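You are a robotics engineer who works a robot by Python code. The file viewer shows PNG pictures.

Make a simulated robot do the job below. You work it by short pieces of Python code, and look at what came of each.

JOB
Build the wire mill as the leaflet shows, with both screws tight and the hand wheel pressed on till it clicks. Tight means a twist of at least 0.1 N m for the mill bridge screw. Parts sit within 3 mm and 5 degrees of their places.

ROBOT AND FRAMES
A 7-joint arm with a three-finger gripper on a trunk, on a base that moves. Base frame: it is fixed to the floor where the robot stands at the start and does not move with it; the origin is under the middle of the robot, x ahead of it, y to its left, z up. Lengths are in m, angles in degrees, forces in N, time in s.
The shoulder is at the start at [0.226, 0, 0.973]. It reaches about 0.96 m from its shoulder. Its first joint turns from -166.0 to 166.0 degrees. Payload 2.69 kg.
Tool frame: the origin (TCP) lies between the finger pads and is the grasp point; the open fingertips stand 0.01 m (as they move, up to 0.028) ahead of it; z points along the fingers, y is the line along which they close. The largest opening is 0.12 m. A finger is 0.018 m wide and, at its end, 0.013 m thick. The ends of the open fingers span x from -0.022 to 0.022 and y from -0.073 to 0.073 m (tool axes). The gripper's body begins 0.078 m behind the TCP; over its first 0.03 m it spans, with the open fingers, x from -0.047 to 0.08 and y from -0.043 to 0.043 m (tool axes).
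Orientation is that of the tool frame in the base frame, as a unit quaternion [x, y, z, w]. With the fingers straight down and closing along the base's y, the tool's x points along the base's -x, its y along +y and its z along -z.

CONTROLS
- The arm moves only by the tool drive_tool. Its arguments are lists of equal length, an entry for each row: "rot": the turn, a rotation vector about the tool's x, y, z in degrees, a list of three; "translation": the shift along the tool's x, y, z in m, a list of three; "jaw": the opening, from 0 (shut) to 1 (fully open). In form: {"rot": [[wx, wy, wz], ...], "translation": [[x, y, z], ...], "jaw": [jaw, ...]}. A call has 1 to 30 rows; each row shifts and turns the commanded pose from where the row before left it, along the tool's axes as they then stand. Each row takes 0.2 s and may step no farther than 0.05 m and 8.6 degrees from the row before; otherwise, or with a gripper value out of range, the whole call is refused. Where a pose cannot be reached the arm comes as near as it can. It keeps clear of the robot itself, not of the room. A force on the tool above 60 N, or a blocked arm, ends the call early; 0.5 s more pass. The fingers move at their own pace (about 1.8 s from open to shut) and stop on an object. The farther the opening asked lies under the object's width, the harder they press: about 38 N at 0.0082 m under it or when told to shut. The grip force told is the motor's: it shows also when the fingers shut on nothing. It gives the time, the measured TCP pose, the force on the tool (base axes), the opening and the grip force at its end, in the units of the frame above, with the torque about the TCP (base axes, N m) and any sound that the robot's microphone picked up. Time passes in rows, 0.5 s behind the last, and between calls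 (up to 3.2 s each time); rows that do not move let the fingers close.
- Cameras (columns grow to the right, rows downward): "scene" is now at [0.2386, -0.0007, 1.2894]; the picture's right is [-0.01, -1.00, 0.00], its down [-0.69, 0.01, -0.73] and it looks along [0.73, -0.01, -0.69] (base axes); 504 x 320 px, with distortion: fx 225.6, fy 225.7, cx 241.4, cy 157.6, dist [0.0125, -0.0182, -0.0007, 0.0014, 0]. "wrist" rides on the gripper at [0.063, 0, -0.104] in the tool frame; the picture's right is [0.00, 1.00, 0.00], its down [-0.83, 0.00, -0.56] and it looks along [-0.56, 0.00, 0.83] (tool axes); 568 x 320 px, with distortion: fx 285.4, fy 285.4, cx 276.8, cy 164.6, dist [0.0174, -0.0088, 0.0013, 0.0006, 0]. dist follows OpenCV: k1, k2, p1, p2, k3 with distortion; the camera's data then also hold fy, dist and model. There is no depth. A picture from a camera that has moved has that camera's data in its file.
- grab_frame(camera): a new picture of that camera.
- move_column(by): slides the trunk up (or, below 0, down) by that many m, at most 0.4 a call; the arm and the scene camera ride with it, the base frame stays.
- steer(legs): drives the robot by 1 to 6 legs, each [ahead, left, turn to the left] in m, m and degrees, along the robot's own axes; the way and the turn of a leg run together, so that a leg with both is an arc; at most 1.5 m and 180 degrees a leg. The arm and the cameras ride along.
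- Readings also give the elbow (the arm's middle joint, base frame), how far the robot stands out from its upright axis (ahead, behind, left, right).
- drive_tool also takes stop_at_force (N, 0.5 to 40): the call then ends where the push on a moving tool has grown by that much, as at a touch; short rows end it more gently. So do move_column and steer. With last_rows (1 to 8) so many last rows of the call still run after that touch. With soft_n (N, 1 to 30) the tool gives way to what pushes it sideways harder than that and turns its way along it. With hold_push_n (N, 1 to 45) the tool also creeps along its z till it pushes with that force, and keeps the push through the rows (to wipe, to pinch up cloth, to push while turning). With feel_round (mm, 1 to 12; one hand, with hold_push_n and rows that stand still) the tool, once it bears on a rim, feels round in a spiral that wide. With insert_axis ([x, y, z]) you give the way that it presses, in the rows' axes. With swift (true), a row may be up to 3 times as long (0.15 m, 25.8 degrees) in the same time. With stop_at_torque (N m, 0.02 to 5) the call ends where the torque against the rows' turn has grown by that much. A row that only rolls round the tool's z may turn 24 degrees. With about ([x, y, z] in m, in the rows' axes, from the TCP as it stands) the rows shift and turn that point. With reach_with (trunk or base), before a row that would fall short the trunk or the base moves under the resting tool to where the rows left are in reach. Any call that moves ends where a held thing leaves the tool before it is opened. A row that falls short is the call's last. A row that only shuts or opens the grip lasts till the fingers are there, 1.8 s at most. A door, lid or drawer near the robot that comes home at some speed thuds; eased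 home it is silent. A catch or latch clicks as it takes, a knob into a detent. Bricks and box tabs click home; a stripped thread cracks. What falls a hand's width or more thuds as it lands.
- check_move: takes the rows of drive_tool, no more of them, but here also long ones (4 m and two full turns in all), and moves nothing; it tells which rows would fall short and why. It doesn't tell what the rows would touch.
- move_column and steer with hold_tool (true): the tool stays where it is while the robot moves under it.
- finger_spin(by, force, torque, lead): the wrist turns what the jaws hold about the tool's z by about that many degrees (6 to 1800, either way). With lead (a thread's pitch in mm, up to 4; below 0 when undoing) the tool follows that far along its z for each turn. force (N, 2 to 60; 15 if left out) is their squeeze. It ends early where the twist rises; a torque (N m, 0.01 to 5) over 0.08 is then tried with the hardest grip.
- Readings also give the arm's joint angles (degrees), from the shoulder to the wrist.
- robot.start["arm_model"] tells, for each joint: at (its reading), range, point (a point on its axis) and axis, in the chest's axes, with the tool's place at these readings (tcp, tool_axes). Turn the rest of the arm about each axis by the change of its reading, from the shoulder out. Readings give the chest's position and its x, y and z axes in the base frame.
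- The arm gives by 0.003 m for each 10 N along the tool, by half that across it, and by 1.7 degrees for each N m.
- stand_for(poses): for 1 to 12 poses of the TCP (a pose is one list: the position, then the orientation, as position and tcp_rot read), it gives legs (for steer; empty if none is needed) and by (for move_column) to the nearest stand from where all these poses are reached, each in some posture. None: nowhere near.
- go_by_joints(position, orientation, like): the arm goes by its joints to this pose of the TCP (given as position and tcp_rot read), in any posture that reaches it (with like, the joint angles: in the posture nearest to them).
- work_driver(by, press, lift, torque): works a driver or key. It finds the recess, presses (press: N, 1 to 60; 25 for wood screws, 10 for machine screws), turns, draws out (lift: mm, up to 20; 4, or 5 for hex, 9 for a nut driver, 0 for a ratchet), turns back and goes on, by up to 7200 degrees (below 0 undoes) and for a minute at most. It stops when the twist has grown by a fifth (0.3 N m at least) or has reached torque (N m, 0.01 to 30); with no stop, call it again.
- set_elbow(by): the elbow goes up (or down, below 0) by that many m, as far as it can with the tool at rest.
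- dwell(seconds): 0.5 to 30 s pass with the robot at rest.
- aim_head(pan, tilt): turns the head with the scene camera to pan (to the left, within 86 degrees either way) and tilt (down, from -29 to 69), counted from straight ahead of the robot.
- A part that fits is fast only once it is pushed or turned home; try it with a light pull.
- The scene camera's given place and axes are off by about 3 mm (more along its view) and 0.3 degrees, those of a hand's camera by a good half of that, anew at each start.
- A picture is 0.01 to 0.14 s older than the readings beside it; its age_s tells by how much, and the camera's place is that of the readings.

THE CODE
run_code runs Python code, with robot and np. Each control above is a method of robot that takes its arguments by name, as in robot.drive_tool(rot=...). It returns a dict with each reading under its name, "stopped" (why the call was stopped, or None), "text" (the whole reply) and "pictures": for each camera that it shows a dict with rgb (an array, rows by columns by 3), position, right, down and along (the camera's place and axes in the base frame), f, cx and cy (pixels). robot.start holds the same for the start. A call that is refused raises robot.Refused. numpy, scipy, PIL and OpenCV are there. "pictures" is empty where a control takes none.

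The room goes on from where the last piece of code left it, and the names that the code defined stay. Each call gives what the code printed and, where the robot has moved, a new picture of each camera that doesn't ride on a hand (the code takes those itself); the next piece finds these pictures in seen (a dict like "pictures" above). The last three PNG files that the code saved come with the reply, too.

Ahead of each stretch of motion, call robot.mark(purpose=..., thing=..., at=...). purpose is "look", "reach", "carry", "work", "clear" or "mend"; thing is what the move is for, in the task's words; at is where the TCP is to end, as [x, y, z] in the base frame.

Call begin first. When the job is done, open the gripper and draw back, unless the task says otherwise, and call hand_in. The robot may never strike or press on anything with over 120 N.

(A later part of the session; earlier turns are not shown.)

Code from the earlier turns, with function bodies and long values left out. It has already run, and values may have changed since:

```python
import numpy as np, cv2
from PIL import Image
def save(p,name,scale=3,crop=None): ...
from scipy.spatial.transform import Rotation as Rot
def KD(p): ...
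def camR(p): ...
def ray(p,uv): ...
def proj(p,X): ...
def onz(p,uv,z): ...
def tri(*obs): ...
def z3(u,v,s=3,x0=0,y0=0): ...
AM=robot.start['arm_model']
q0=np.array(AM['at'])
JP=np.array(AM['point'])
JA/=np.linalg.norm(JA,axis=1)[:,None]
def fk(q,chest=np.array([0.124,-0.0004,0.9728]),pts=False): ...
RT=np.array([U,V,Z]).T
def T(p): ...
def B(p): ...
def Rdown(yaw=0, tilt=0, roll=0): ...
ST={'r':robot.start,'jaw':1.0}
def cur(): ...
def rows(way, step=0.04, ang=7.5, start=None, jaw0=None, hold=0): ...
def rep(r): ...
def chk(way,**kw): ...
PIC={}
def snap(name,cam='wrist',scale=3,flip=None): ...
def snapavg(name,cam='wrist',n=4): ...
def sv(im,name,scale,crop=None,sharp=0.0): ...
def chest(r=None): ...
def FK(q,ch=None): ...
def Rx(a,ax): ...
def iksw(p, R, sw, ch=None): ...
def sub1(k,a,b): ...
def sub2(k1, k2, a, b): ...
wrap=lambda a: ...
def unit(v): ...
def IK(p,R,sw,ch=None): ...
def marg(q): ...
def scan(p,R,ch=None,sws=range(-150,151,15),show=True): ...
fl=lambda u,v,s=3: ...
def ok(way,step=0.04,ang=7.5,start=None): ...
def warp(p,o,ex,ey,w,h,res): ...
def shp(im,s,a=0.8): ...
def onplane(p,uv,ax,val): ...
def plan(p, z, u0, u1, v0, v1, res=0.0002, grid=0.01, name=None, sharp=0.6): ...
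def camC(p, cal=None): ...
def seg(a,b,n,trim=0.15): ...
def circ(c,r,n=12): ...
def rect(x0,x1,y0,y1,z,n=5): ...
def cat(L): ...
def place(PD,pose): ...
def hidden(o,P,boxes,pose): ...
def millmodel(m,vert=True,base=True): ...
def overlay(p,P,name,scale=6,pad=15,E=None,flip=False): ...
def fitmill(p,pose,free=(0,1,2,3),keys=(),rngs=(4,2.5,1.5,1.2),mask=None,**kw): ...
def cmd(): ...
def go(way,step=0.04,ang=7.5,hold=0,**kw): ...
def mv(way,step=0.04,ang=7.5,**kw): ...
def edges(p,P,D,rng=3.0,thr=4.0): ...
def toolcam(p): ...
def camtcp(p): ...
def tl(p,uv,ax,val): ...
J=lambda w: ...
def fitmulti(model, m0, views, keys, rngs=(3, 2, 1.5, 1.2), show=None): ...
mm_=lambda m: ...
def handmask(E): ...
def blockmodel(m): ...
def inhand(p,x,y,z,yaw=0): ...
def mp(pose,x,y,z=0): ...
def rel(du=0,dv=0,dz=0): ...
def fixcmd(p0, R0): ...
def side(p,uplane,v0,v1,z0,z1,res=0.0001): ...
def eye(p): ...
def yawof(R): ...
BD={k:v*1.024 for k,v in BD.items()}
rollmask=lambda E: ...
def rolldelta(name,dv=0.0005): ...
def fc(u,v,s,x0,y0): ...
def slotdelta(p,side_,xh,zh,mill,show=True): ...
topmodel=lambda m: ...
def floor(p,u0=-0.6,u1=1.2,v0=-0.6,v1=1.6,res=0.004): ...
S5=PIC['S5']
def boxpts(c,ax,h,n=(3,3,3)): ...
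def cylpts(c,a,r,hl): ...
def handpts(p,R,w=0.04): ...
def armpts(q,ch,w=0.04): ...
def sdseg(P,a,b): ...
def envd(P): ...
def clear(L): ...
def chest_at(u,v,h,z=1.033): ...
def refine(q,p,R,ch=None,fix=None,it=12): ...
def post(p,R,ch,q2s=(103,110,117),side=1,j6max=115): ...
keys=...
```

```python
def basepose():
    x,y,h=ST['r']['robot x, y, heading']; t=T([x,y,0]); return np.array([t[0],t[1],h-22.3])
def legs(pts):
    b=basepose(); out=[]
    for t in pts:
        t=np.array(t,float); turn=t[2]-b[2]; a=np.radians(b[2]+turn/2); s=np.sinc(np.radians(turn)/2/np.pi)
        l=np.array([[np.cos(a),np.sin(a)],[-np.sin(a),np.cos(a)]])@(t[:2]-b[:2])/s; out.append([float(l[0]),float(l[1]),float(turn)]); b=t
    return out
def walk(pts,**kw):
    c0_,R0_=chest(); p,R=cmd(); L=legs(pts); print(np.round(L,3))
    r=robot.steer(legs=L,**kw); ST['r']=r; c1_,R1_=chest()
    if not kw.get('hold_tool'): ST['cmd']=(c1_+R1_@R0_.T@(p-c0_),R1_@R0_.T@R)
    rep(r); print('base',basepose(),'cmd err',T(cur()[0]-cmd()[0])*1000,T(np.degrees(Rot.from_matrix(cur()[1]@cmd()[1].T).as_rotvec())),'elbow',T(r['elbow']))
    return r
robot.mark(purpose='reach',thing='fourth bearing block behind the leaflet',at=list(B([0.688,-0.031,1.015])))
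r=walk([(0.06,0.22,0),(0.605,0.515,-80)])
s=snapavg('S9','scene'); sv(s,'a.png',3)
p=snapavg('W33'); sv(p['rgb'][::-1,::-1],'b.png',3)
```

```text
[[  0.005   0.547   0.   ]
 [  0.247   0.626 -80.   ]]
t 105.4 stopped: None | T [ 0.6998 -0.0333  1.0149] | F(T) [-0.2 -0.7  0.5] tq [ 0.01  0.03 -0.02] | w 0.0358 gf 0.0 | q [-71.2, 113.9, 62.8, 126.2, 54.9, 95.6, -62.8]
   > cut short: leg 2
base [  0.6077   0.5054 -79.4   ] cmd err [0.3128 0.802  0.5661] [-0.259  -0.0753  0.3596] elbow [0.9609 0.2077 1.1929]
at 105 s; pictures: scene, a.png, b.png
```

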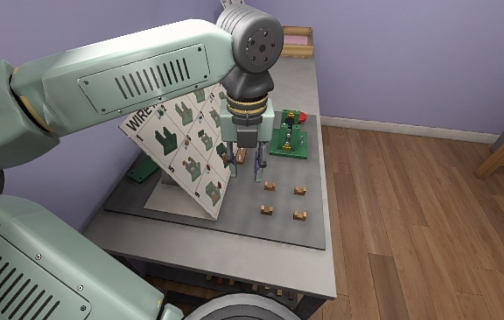

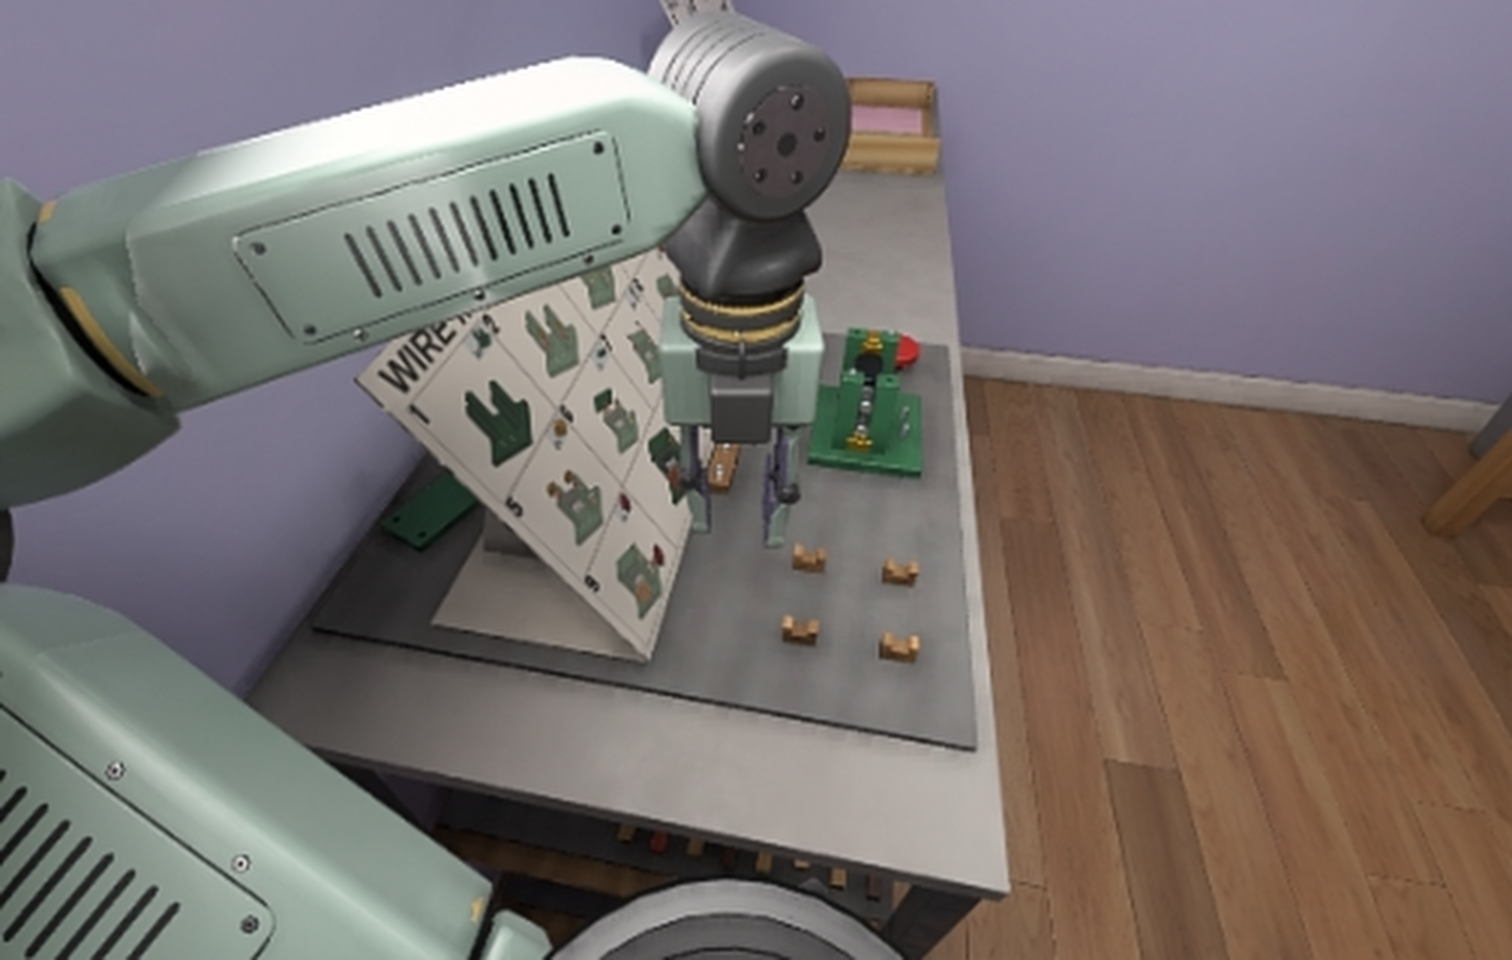

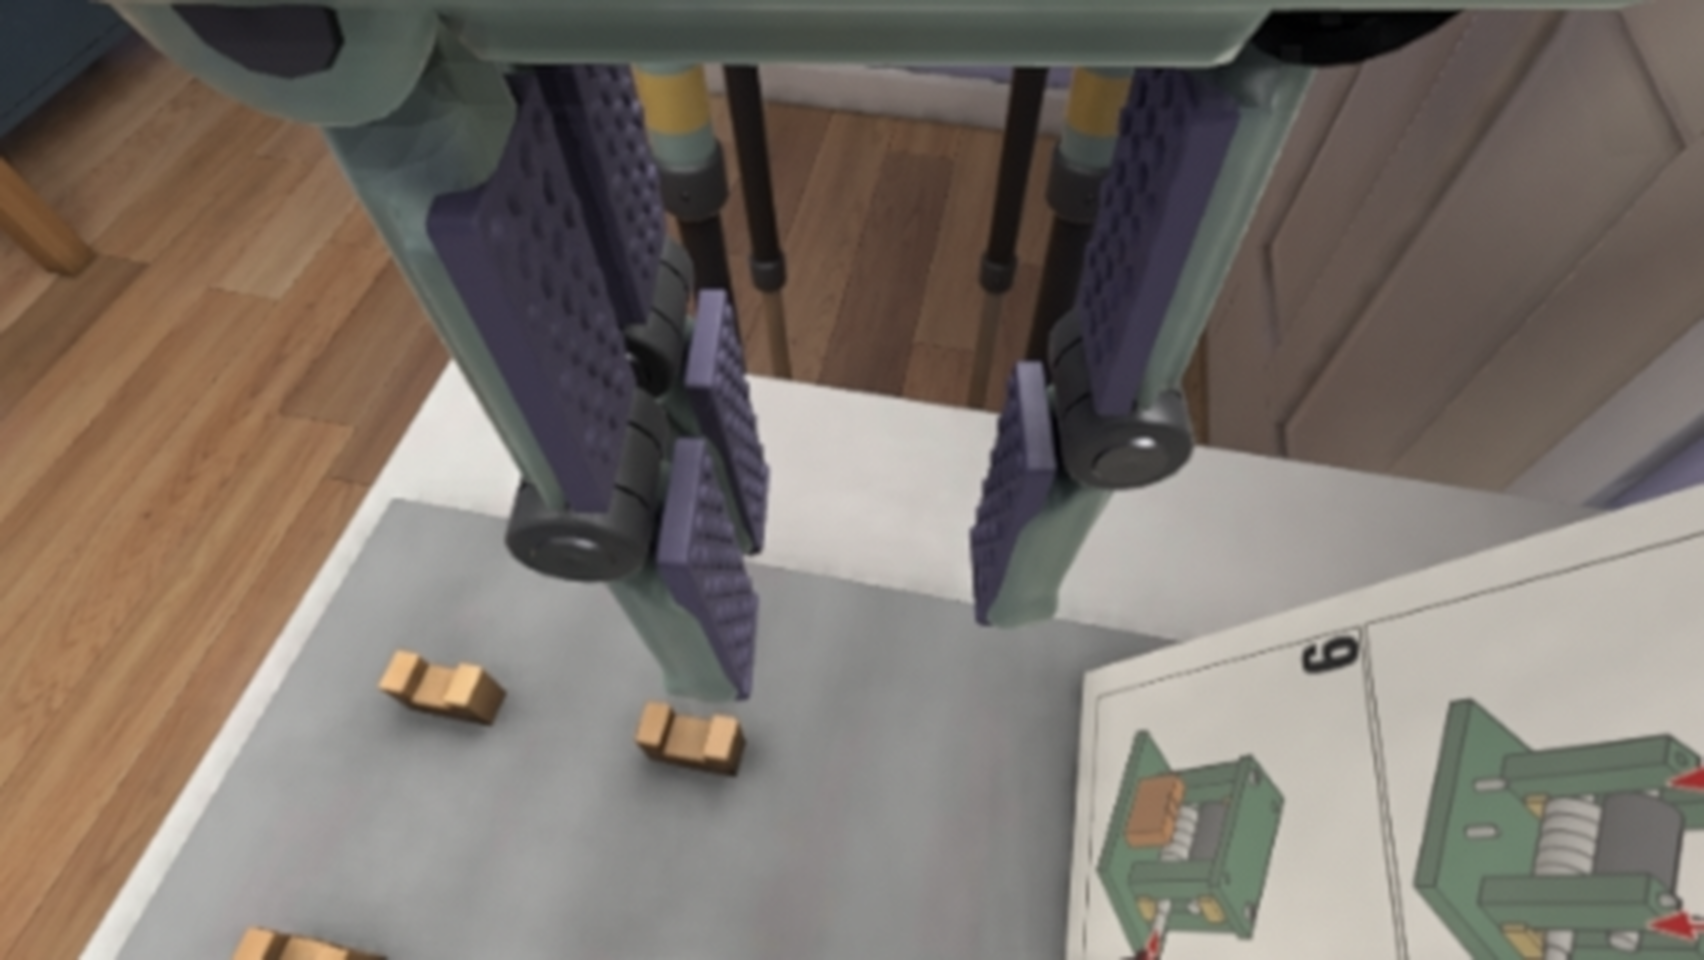

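```python
S9=PIC['S9']
print('leaflet TL',onplane(S9,z3(355,378),1,0.008),'foot',T(onz(S9,z3(650,660),0.847)),'sheet',T(onz(S9,z3(433,624),0.849)),'mat',T(onz(S9,z3(315,627),0.8465)),'prop',T(onz(S9,z3(484,550),0.849)))
print('bridge',[T(onz(S9,z3(*a),0.854)) for a in [(380,523),(420,545)]])
def pathclear(way,q2s=(106,112,118),ch=None,n=5,w=0.036,start=None):
    p,R=start or cmd()
    for k,wp in enumerate(way):
        p1=p if wp[0] is None else wp[0]; R1=R if wp[1] is None else wp[1]; rv=Rot.from_matrix(R.T@R1).as_rotvec(); res={}; hb=(9,); js=None
        for i in range(1,n+1):
            pi=p+(p1-p)*i/n; Ri=R@Rot.from_rotvec(rv*i/n).as_matrix(); hb=min(hb,clear(handpts(pi,Ri,w)),key=lambda c:c[0])
            qs=post(pi,Ri,ch,q2s=q2s)
            for q2 in q2s:
                qq=[q for q in qs if abs(q[1]-q2)<1]
                c=clear({k_:v for k_,v in armpts(qq[0],ch,w).items() if k_ in('wrist','fore','fore0','elbow','upper')}) if qq else (-9,'no','ik')
                res[q2]=min(res.get(q2,(9,)),c,key=lambda c:c[0])
            if qs: js=np.round(qs[len(qs)//2]).astype(int)
        print(k,T(p1),'hand',hb,res,js); p,R=p1,R1
wayIn=[(B([0.735,0.08,0.99]),Rdown(45),None),(B([0.87,0.10,0.96]),Rdown(14),None),(B([0.995,0.09,0.935]),None,None),(B([1.005,0.02,0.93]),None,None),(B([1.005,-0.10,0.93]),None,None),(B([0.997,-0.205,0.925]),None,None),(B([0.993,-0.205,0.884]),None,None)]
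pathclear(wayIn); print(ok(wayIn,start=cmd()))
```

```text
leaflet TL [0.9148 0.008  1.1141] foot [0.764  0.0058 0.847 ] sheet [0.9543 0.008  0.849 ] mat [1.0535 0.0281 0.8465] prop [ 0.9461 -0.0751  0.849 ]
bridge [array([ 1.0556, -0.084 ,  0.854 ]), array([ 1.0044, -0.0661,  0.854 ])]
0 [0.735 0.08  0.99 ] hand (0.069, 'fing', 'leaf') {106: (0.026, 'elbow', 'wall'), 112: (0.037, 'elbow', 'wall'), 118: (0.05, 'elbow', 'wall')} [-96 112  53 143  48  92   0]
1 [0.87 0.1  0.96] hand (0.041, 'body', 'leaf') {106: (0.031, 'elbow', 'wall'), 112: (0.047, 'elbow', 'wall'), 118: (0.069, 'elbow', 'wall')} [-116  112   66  137   58   89   61]
2 [0.995 0.09  0.935] hand (0.035, 'body', 'leaf') {106: (0.04, 'wrist', 'wall'), 112: (0.039, 'wrist', 'wall'), 118: (0.038, 'wrist', 'wall')} [-114  112   80  120   66   87   80]
3 [1.005 0.02  0.93 ] hand (0.019, 'cam', 'leaf') {106: (0.032, 'wrist', 'wall'), 112: (0.031, 'wrist', 'wall'), 118: (0.029, 'wrist', 'wall')} [-102  112   85  112   68   87   76]
4 [ 1.005 -0.1    0.93 ] hand (0.018, 'cam', 'leaf') {106: (0.02, 'elbow', 'wall'), 112: (0.028, 'elbow', 'wall'), 118: (0.03, 'wrist', 'wall')} [-81 112  91  94  68  87  74]
5 [ 0.997 -0.205  0.925] hand (0.014, 'cam', 'leaf') {106: (0.024, 'elbow', 'wall'), 112: (0.03, 'fore', 'leaf'), 118: (0.031, 'fore', 'leaf')} [-62 112  99  75  66  87  77]
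6 [ 0.993 -0.205  0.884] hand (0.017, 'cam', 'leaf') {106: (0.029, 'fore0', 'leaf'), 112: (0.028, 'fore', 'leaf'), 118: (0.018, 'fore', 'leaf')} [-62 112 105  78  65  81  76]
True
at 105 s; pictures: scene
```

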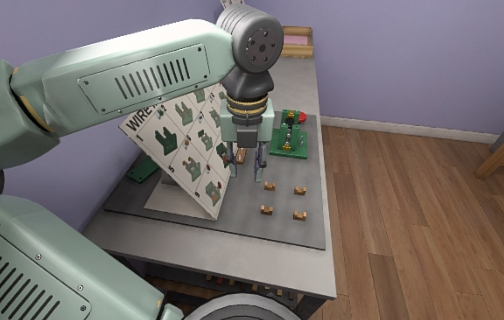

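```python
def now(w=0.04):
    q=ST['r']['joint angles']; L=armpts(q,None,w); print('clear',{k:clear({k:v})[::2] for k,v in L.items() if clear({k:v})[0]<0.06},'elbow',T(ST['r']['elbow']))
robot.mark(purpose='reach',thing='fourth bearing block behind the leaflet',at=list(B([0.993,-0.205,0.884])))
mv([(B([0.74,0.085,0.99]),Rdown(62),None),(B([0.87,0.115,0.95]),Rdown(35),None),(B([0.985,0.095,0.92]),Rdown(32),None),(B([1.0,0.03,0.917]),None,None)],step=0.03)
now(); p=snapavg('W34'); sv(p['rgb'][::-1,::-1],'a.png',3)
```

```text
t 109.5 stopped: None | T [1.0018 0.0319 0.9172] | F(T) [0.5 0.2 0.6] tq [-0.02 -0.02  0.  ] | w 0.0358 gf 0.1 | q [-102.0, 100.3, 78.5, 114.2, 75.8, 96.2, 54.4]
   > joints allow a turn about the tool's z of: [120.0, -100.0]
   err mm(T) [1.8 1.9 0.2] deg(T) [0.11 0.01 0.32] rows 19
clear {'body': (0.036, 'wall'), 'box': (0.032, 'wall'), 'cam': (0.026, 'leaf'), 'fing': (0.057, 'wall'), 'knuck': (0.051, 'wall'), 'neck': (0.045, 'wall'), 'wrist': (0.037, 'wall'), 'fore': (0.052, 'wall'), 'fore0': (0.037, 'wall'), 'elbow': (0.031, 'wall')} elbow [0.9869 0.388  1.1054]
at 110 s; pictures: scene, a.png
```

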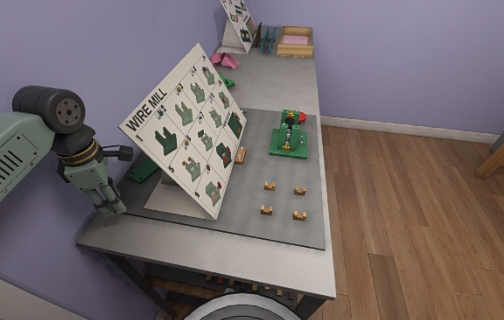

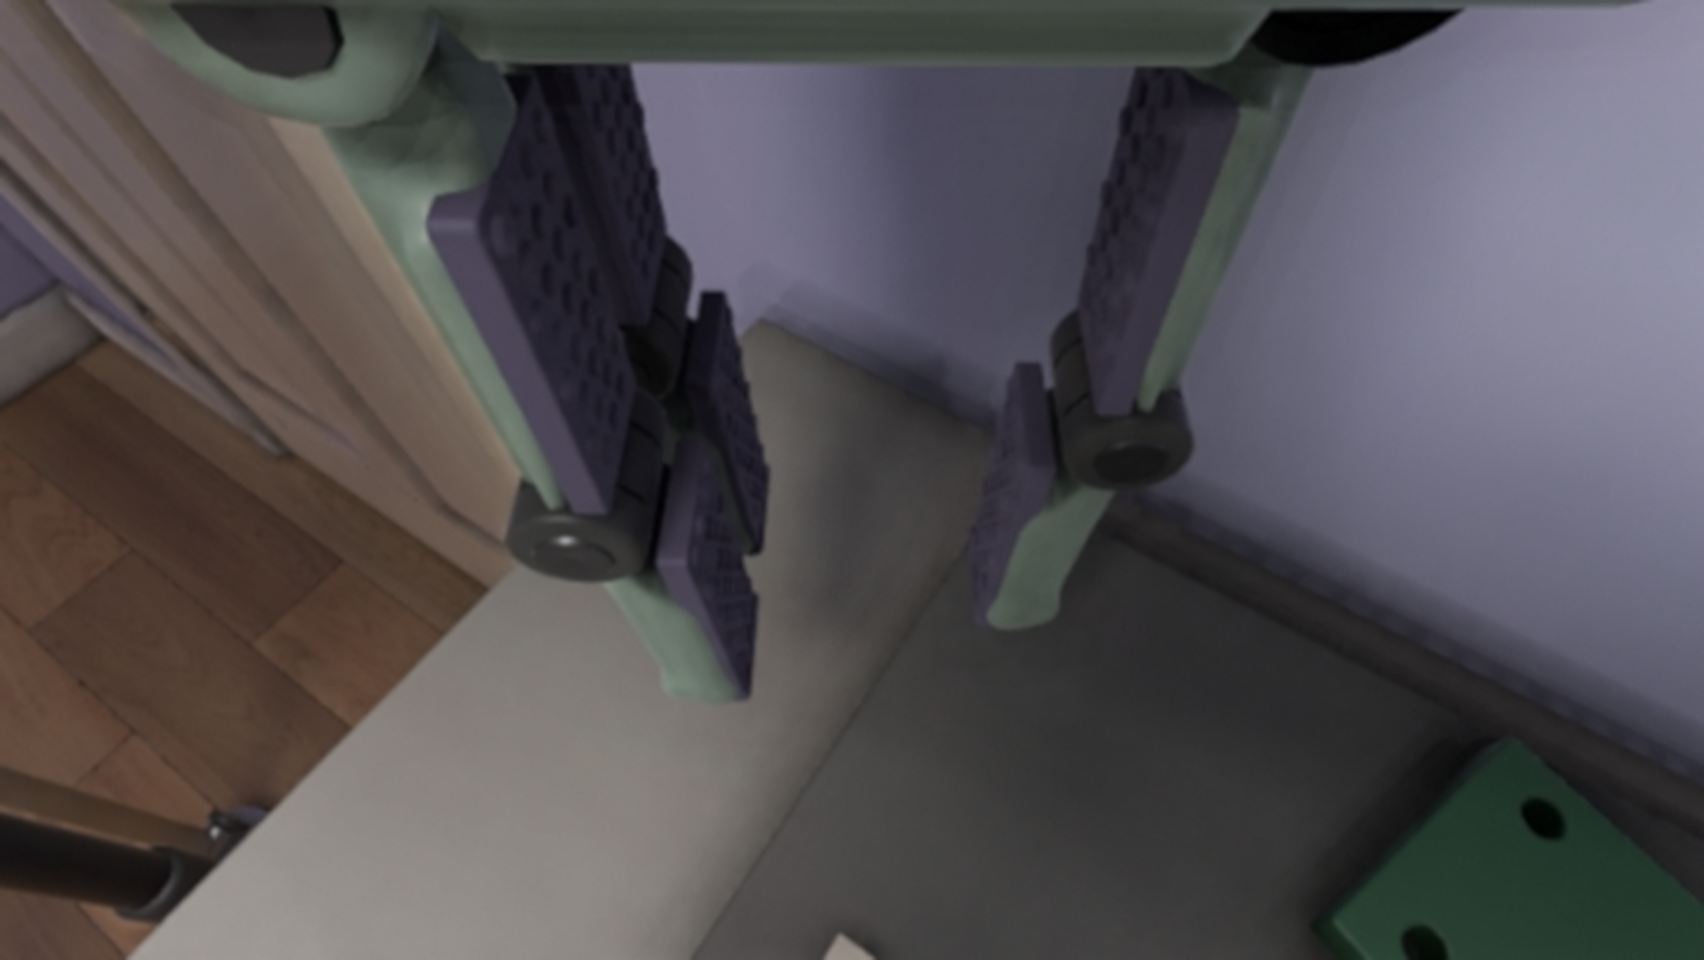

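```python
W34=PIC['W34'];W33=PIC['W33']
for uv in [(105,340),(200,403),(280,456),(292,455),(490,585)]: print(uv,T(onz(W34,fl(*uv),0)))
for uv in [(765,319),(990,432),(1700,775)]: print(uv,T(onz(W34,fl(*uv),0.843)))
s=snapavg('S10','scene'); sv(s,'a.png',7,(0,60,230,320),0.5)
for q2 in (100,106,112):
    for v in (-0.03,-0.07,-0.11,-0.15,-0.2):
        q=post(B([1.0,v,0.917]),Rdown(30),None,q2s=(q2,))[0]; L=armpts(q,None); A=np.vstack([L[k] for k in('elbow','fore0','upper')])@RT; i=A[:,0].argmax(); print(q2,v,A[i],clear({k:L[k] for k in('fore','fore0','wrist')}))
```

```text
(105, 340) [1.0732 1.5175 0.    ]
(200, 403) [1.0769 1.2782 0.    ]
(280, 456) [1.0796 1.0949 0.    ]
(292, 455) [1.09  1.082 0.   ]
(490, 585) [1.0961 0.6883 0.    ]
(765, 319) [1.0742 0.1144 0.843 ]
(990, 432) [1.0734 0.0417 0.843 ]
(1700, 775) [ 1.0744 -0.1189  0.843 ]
100 -0.03 [1.064  0.3199 1.0559] (0.028, 'fore0', 'wall')
100 -0.07 [1.066  0.2796 1.0541] (0.025, 'fore0', 'wall')
100 -0.11 [1.0635 0.2396 1.0524] (0.026, 'fore0', 'wall')
100 -0.15 [1.0565 0.1998 1.0508] (0.031, 'fore0', 'wall')
100 -0.2 [1.0414 0.0457 1.11  ] (0.036, 'fore0', 'leaf')
106 -0.03 [1.0592 0.332  1.0948] (0.034, 'fore0', 'wall')
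106 -0.07 [1.0622 0.2917 1.0933] (0.032, 'fore0', 'wall')
106 -0.11 [1.0607 0.2515 1.0918] (0.032, 'fore0', 'wall')
106 -0.15 [1.0547 0.2115 1.0905] (0.036, 'fore0', 'wall')
106 -0.2 [1.0403 0.1613 1.0891] (0.034, 'fore0', 'leaf')
112 -0.03 [1.0506 0.3394 1.1341] (0.037, 'wrist', 'wall')
112 -0.07 [1.0543 0.299  1.1328] (0.037, 'wrist', 'wall')
112 -0.11 [1.0535 0.2587 1.1317] (0.037, 'wrist', 'wall')
112 -0.15 [1.048  0.2185 1.1308] (0.037, 'wrist', 'wall')
112 -0.2 [1.034  0.168  1.1301] (0.032, 'fore', 'leaf')
at 110 s; pictures: a.png
```

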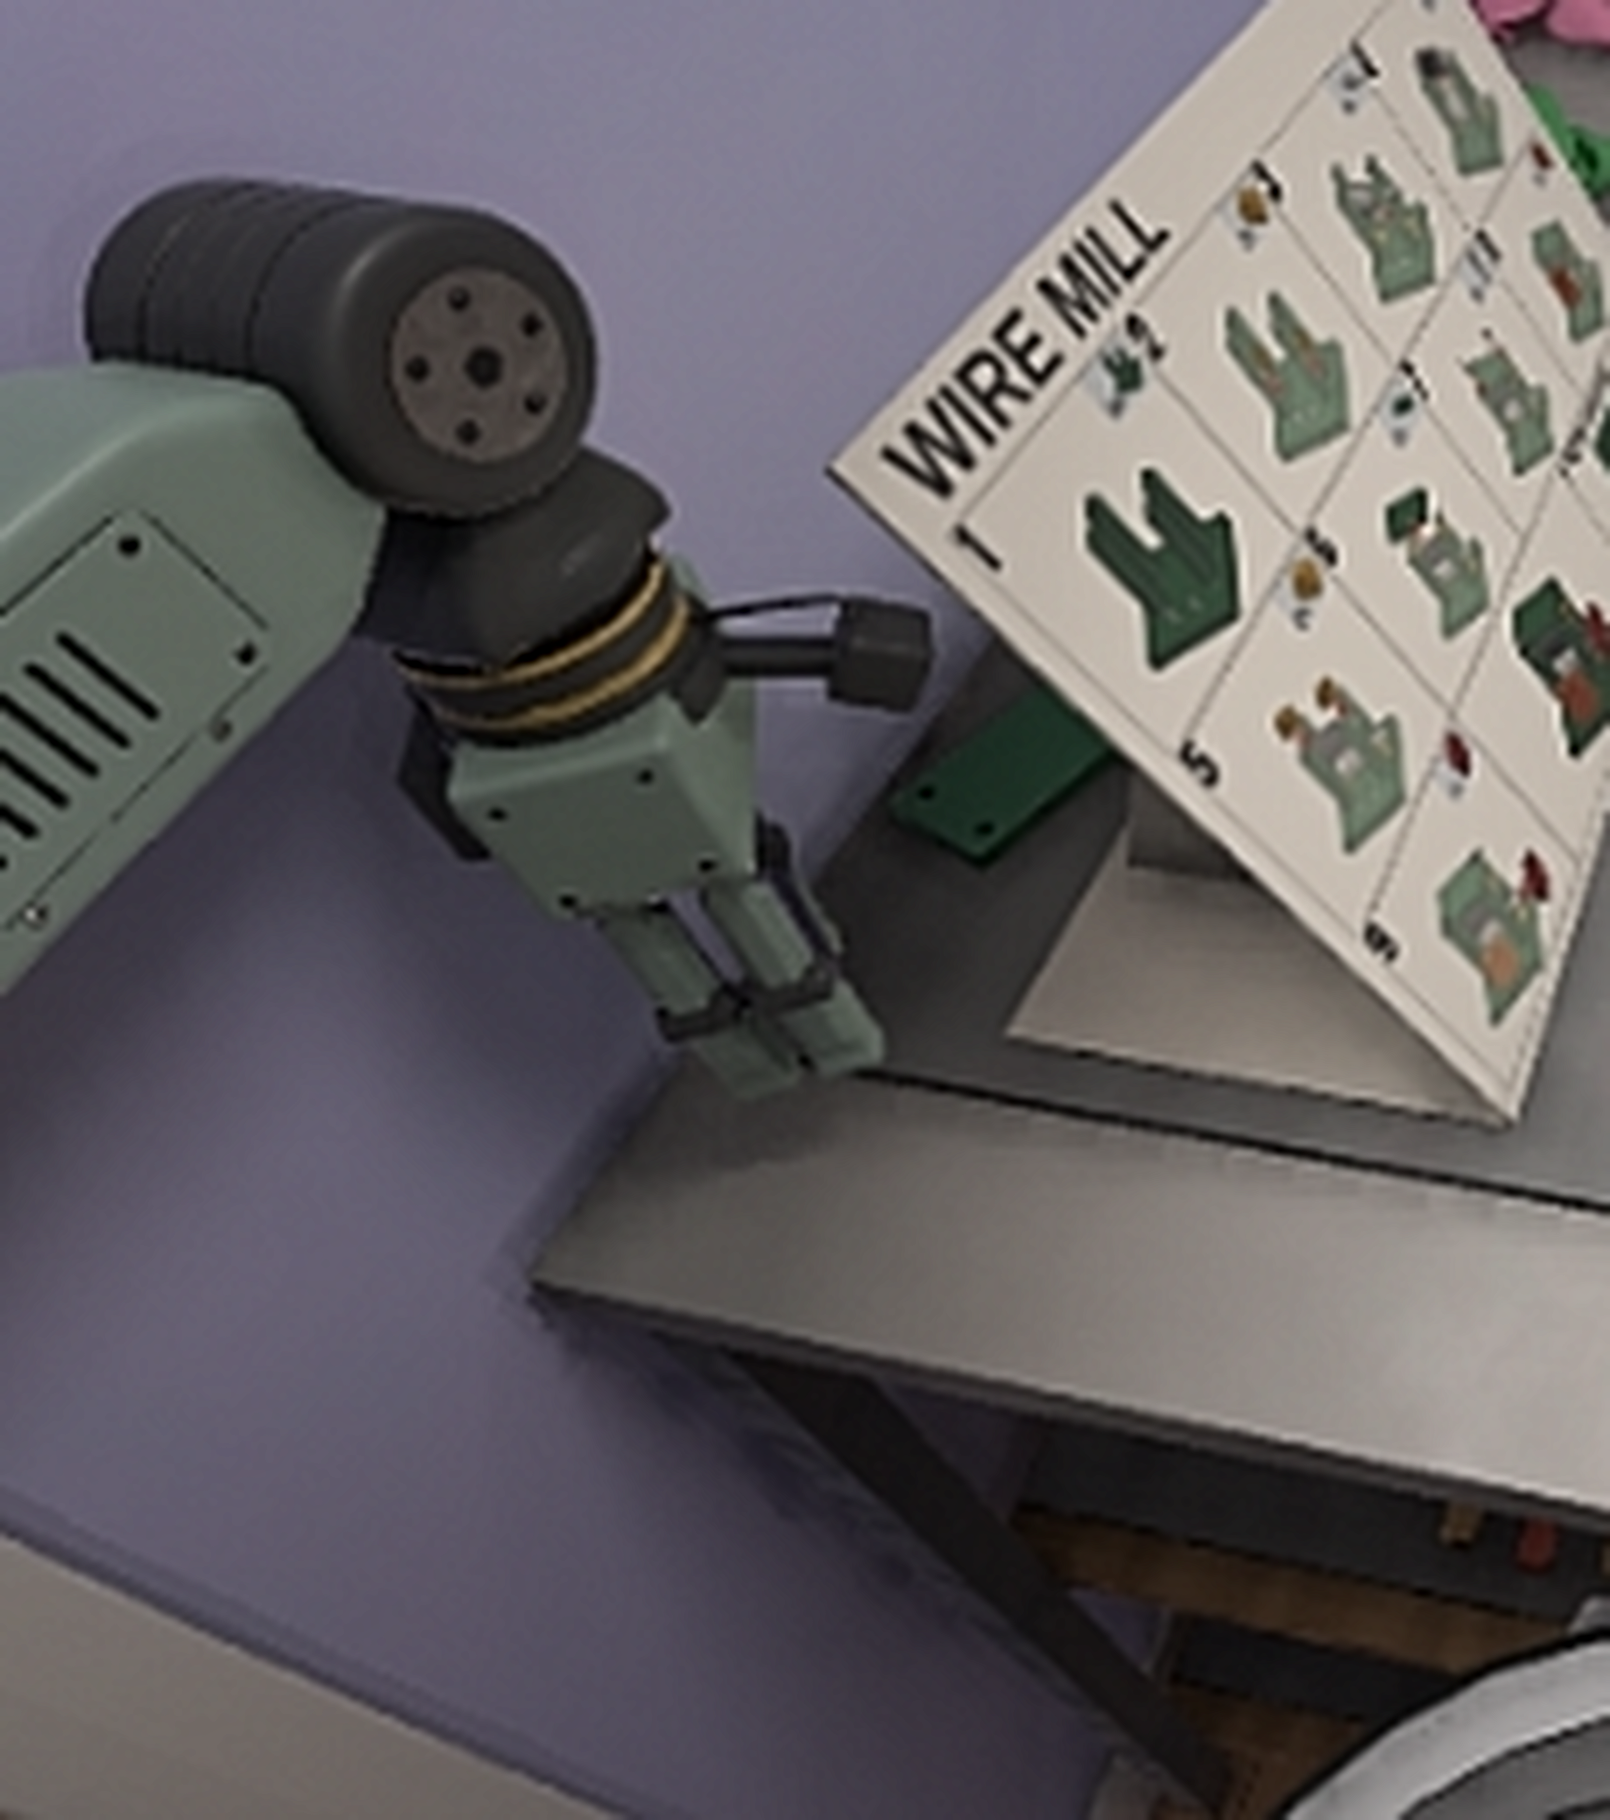

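```python
r=robot.set_elbow(by=0.075); ST['r']=r; rep(r); now()
mv([(B([1.0,-0.125,0.917]),Rdown(25),None)],step=0.025); now()
p=snapavg('W35'); sv(p['rgb'][::-1,::-1],'a.png',3)
```

```text
t 110.3 stopped: None | T [1.0017 0.0325 0.9171] | F(T) [ 0.5  0.1 -0.2] tq [-0.02 -0.01  0.01] | w 0.0358 gf 0.1 | q [-103.6, 109.8, 84.3, 114.4, 69.8, 87.0, 57.1]
   > out of reach, approached as far as the arm can: row 1
clear {'body': (0.037, 'wall'), 'box': (0.033, 'wall'), 'cam': (0.026, 'leaf'), 'fing': (0.057, 'wall'), 'knuck': (0.052, 'wall'), 'neck': (0.045, 'wall'), 'wrist': (0.037, 'wall'), 'fore': (0.054, 'wall'), 'fore0': (0.049, 'wall'), 'elbow': (0.043, 'wall')} elbow [0.967  0.3916 1.1594]
t 112.2 stopped: None | T [ 1.0015 -0.1218  0.916 ] | F(T) [-0.9 -0.5 -0.1] tq [-0.01 -0.02  0.  ] | w 0.0358 gf 0.0 | q [-77.6, 106.5, 88.4, 91.6, 73.4, 91.0, 60.7]
   > joints allow a turn about the tool's z of: [110.0, -120.0]
   err mm(T) [ 1.5  3.2 -1. ] deg(T) [0.11 0.23 0.6 ] rows 7
clear {'body': (0.039, 'wall'), 'box': (0.031, 'wall'), 'cam': (0.024, 'leaf'), 'fing': (0.043, 'prop'), 'knuck': (0.045, 'prop'), 'neck': (0.044, 'wall'), 'wrist': (0.037, 'wall'), 'fore': (0.051, 'wall'), 'fore0': (0.034, 'wall'), 'elbow': (0.025, 'wall')} elbow [0.9907 0.2393 1.1342]
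at 112 s; pictures: scene, a.png
```

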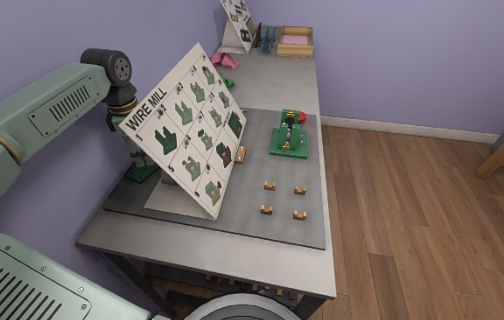

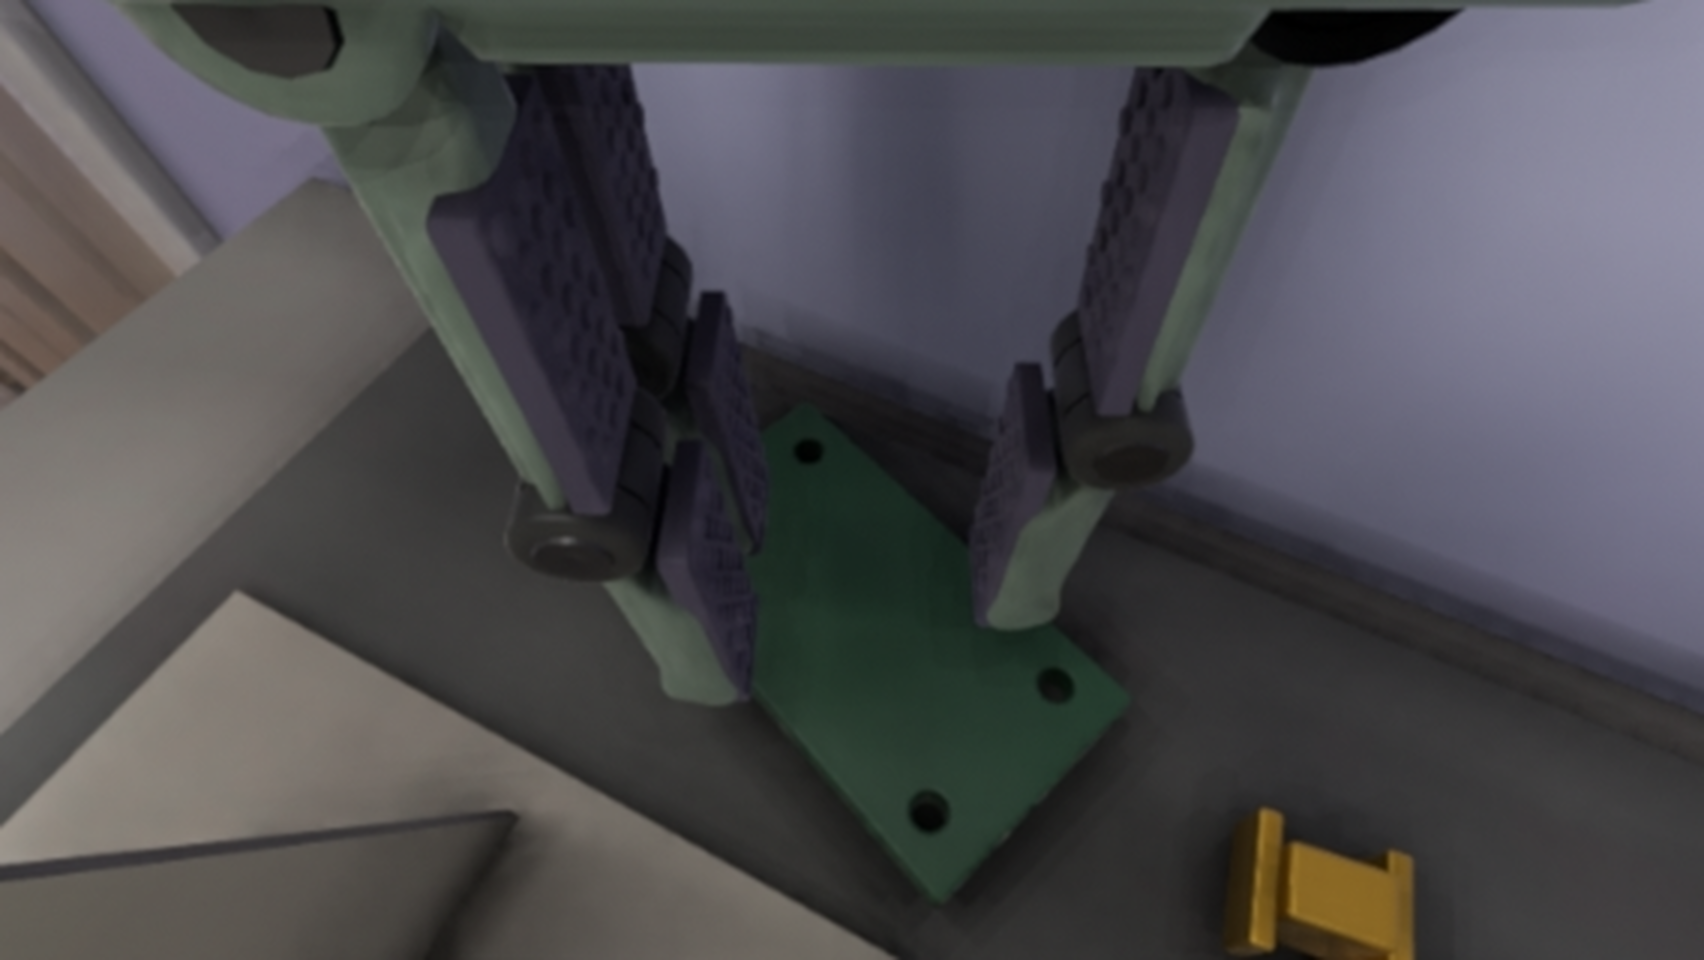

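```python
W35=PIC['W35']
im=plan(W35,0.853,0.94,1.08,-0.25,-0.05,res=0.00014,grid=0.01); Image.fromarray(np.clip(im*1.8,0,255).astype(np.uint8)).save('a.png')
a=T(onz(W35,fl(1265,880),0.8635)); b=T(onz(W35,fl(1402,853),0.8635)); c=T(onz(W35,fl(1271,810),0.8635)); print(a,b,c,T(onz(W35,fl(1342,893),0.8675)))
o=fitmulti(blockmodel,BD,[dict(p=W35,pose=[*T(onz(W35,fl(1342,893),0.8675))[:2],0.8635,14],free=(0,1,3))],(),rngs=(3,2,1.5)); print(o[1],o[2],T(eye(W35)[0])); overlay(W35,o[3][0],'b.png',10,flip=True)
```

```text
[ 0.991  -0.1988  0.8635] [ 1.0052 -0.2187  0.8635] [ 1.0025 -0.1975  0.8635] [ 0.9932 -0.209   0.8675]
[array([ 0.9931, -0.2094,  0.8635,  7.5727])] 0.44 [ 1.0009 -0.1206  0.9161]
at 112 s; pictures: a.png, b.png
```

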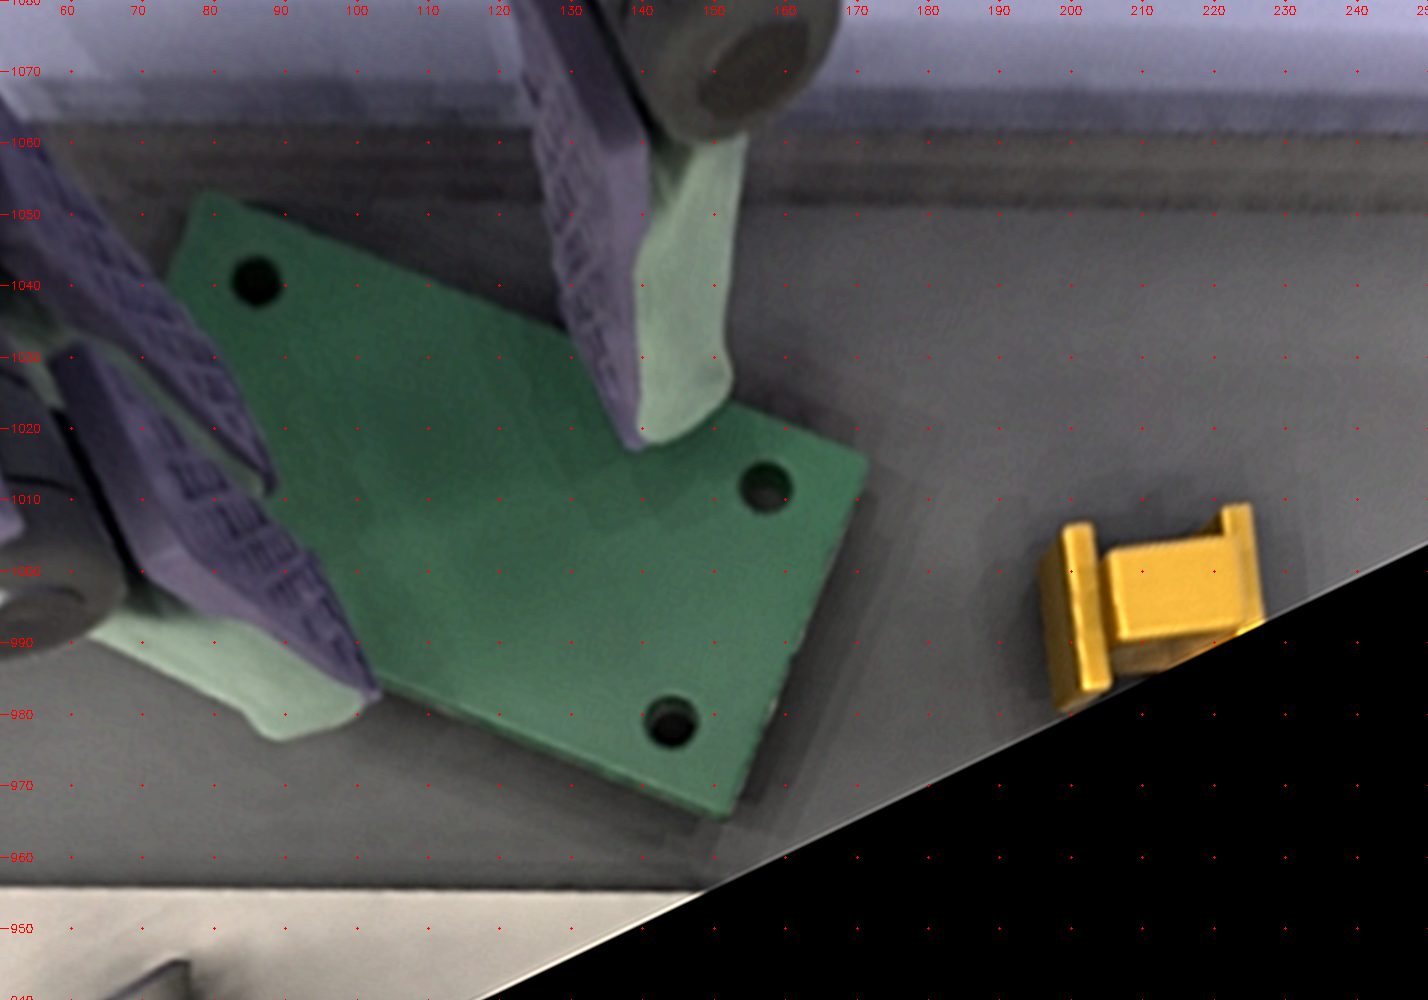

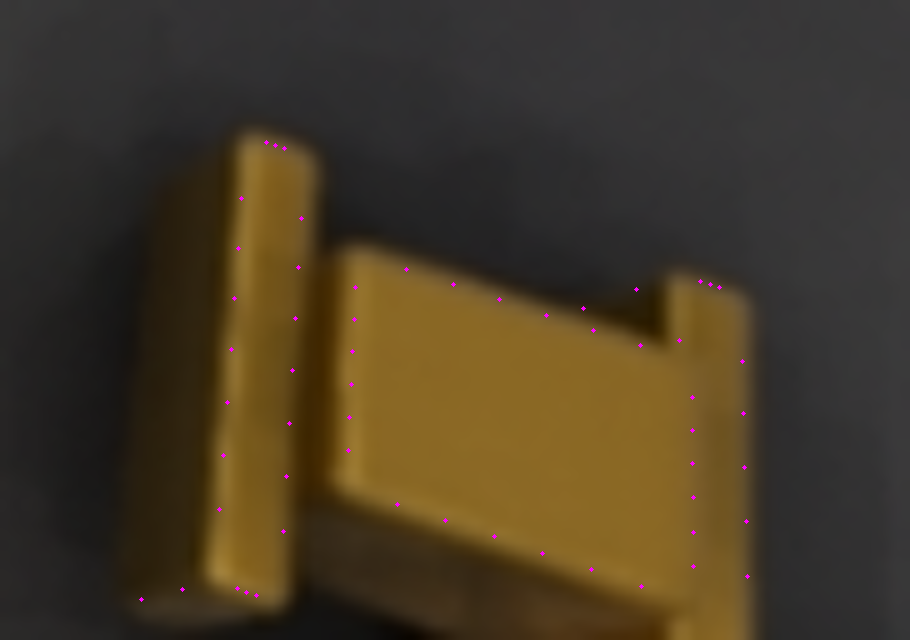

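```python
way=[(B([0.997,-0.19,0.912]),Rdown(12),J(0.038)),(B([0.9925,-0.2125,0.902]),Rdown(7.5),None)]
pathclear(way+[(B([0.9925,-0.2125,0.884]),None,None)],q2s=(102,108),n=3)
mv(way,step=0.025); now()
p=snapavg('W36'); e,eR=eye(p)
o=fitmulti(blockmodel,BD,[dict(p=p,pose=[0.993,-0.2094,0.863,7.5])],(),rngs=(3,2,1.5)); d=o[1][0][:3]-T(e); print(o[1],o[2],T(e),yawof(eR),'delta',d*1000); overlay(p,o[3][0],'b.png',10,pad=25,flip=True)
```

```text
0 [ 0.997 -0.19   0.912] hand (0.02, 'cam', 'leaf') {102: (0.027, 'elbow', 'wall'), 108: (0.031, 'elbow', 'wall')} [-66 108  94  79  71  89  77]
1 [ 0.9925 -0.2125  0.902 ] hand (0.02, 'cam', 'leaf') {102: (0.023, 'fore0', 'leaf'), 108: (0.021, 'fore0', 'leaf')} [-62 108  97  75  71  88  82]
2 [ 0.9925 -0.2125  0.884 ] hand (0.024, 'cam', 'leaf') {102: (0.023, 'fore0', 'leaf'), 108: (0.019, 'fore0', 'leaf')} [-62 108 100  75  70  85  82]
t 113.7 stopped: None | T [ 0.9934 -0.2098  0.9029] | F(T) [-0.6 -0.5 -0.2] tq [-0.02 -0.04 -0.01] | w 0.0385 gf 0.1 | q [-62.5, 103.3, 91.1, 75.2, 76.9, 92.1, 79.8]
   > joints allow a turn about the tool's z of: [90.0, -260.0]
   err mm(T) [0.9 2.7 0.9] deg(T) [-0.24 -0.08  0.47] rows 5
clear {'body': (0.057, 'wall'), 'box': (0.04, 'wall'), 'cam': (0.022, 'leaf'), 'neck': (0.041, 'leaf'), 'wrist': (0.033, 'leaf'), 'fore': (0.035, 'leaf'), 'fore0': (0.025, 'leaf'), 'elbow': (0.046, 'wall')} elbow [0.9741 0.1503 1.1157]
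[array([ 0.9918, -0.2103,  0.8661,  7.1756])] 0.27 [ 0.9923 -0.21    0.9014] 7.8997869892140145 delta [ -0.5603  -0.3466 -35.3175]
at 114 s; pictures: scene, b.png
```

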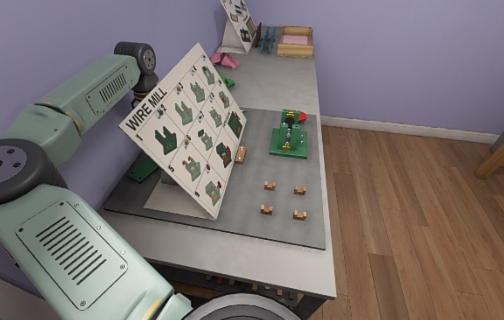

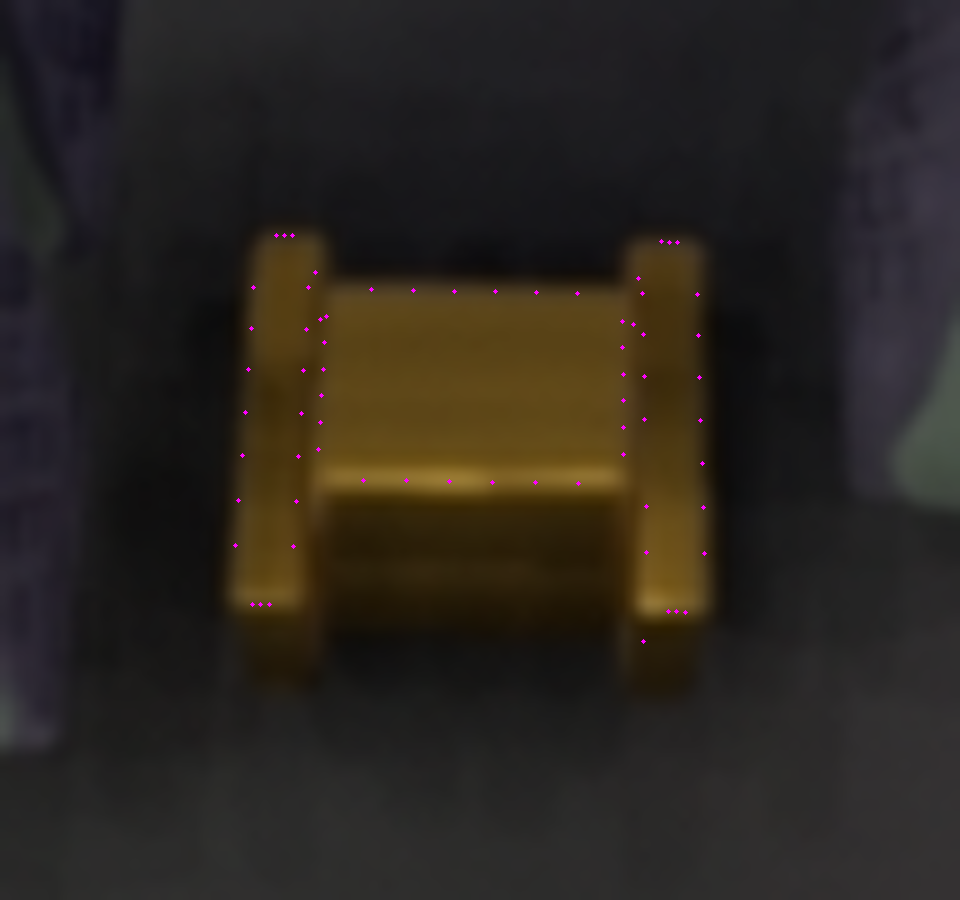

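```python
g=rel(0.0008,-0.0003,0)
mv([(np.r_[g[:2],0.884],Rdown(6.9),J(0.035),0.007)])
go([(None,None,J(0.017))],hold=1); now()
p=snapavg('W37')
o=fitmulti(blockmodel,BD,[dict(p=p,pose=inhand(p,-0.0016,0.0011,0.022))],(),rngs=(3,2,1.5)); tp,tR=camtcp(p); print(o[1],o[2],tR.T@(B(o[1][0][:3])-tp)); overlay(p,o[3][0],'b.png',10,pad=25,flip=True)
```

```text
t 114.8 stopped: None | T [ 0.9948 -0.2104  0.8853] | F(T) [1.  0.  0.1] tq [ 0.03  0.01 -0.03] | w 0.0353 gf 0.1 | q [-62.8, 102.0, 92.0, 76.1, 77.9, 90.7, 80.0]
   > joints allow a turn about the tool's z of: [90.0, -260.0]
   err mm(T) [1.5 2.4 1.3] deg(T) [-0.23  0.03  0.6 ] rows 3
t 115.9 stopped: None | T [ 0.9946 -0.2105  0.8853] | F(T) [ 0.6  0.4 -0.8] tq [-0.03  0.    0.  ] | w 0.0255 gf 37.4 | q [-62.9, 102.0, 92.0, 76.1, 77.9, 90.7, 80.0]
   > mean force: [-0.18, 0.07, 0.19]
   > joints allow a turn about the tool's z of: [90.0, -260.0]
   err mm(T) [1.3 2.3 1.3] deg(T) [-0.23  0.03  0.6 ] rows 2
clear {'body': (0.056, 'wall'), 'box': (0.039, 'wall'), 'cam': (0.032, 'leaf'), 'neck': (0.047, 'leaf'), 'wrist': (0.034, 'leaf'), 'fore': (0.037, 'leaf'), 'fore0': (0.027, 'leaf'), 'elbow': (0.044, 'wall')} elbow [0.9774 0.1505 1.106 ]
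[array([ 0.9935, -0.2094,  0.8671,  7.8545])] 0.44 [0.0005 0.0011 0.0173]
at 116 s; pictures: scene, b.png
```

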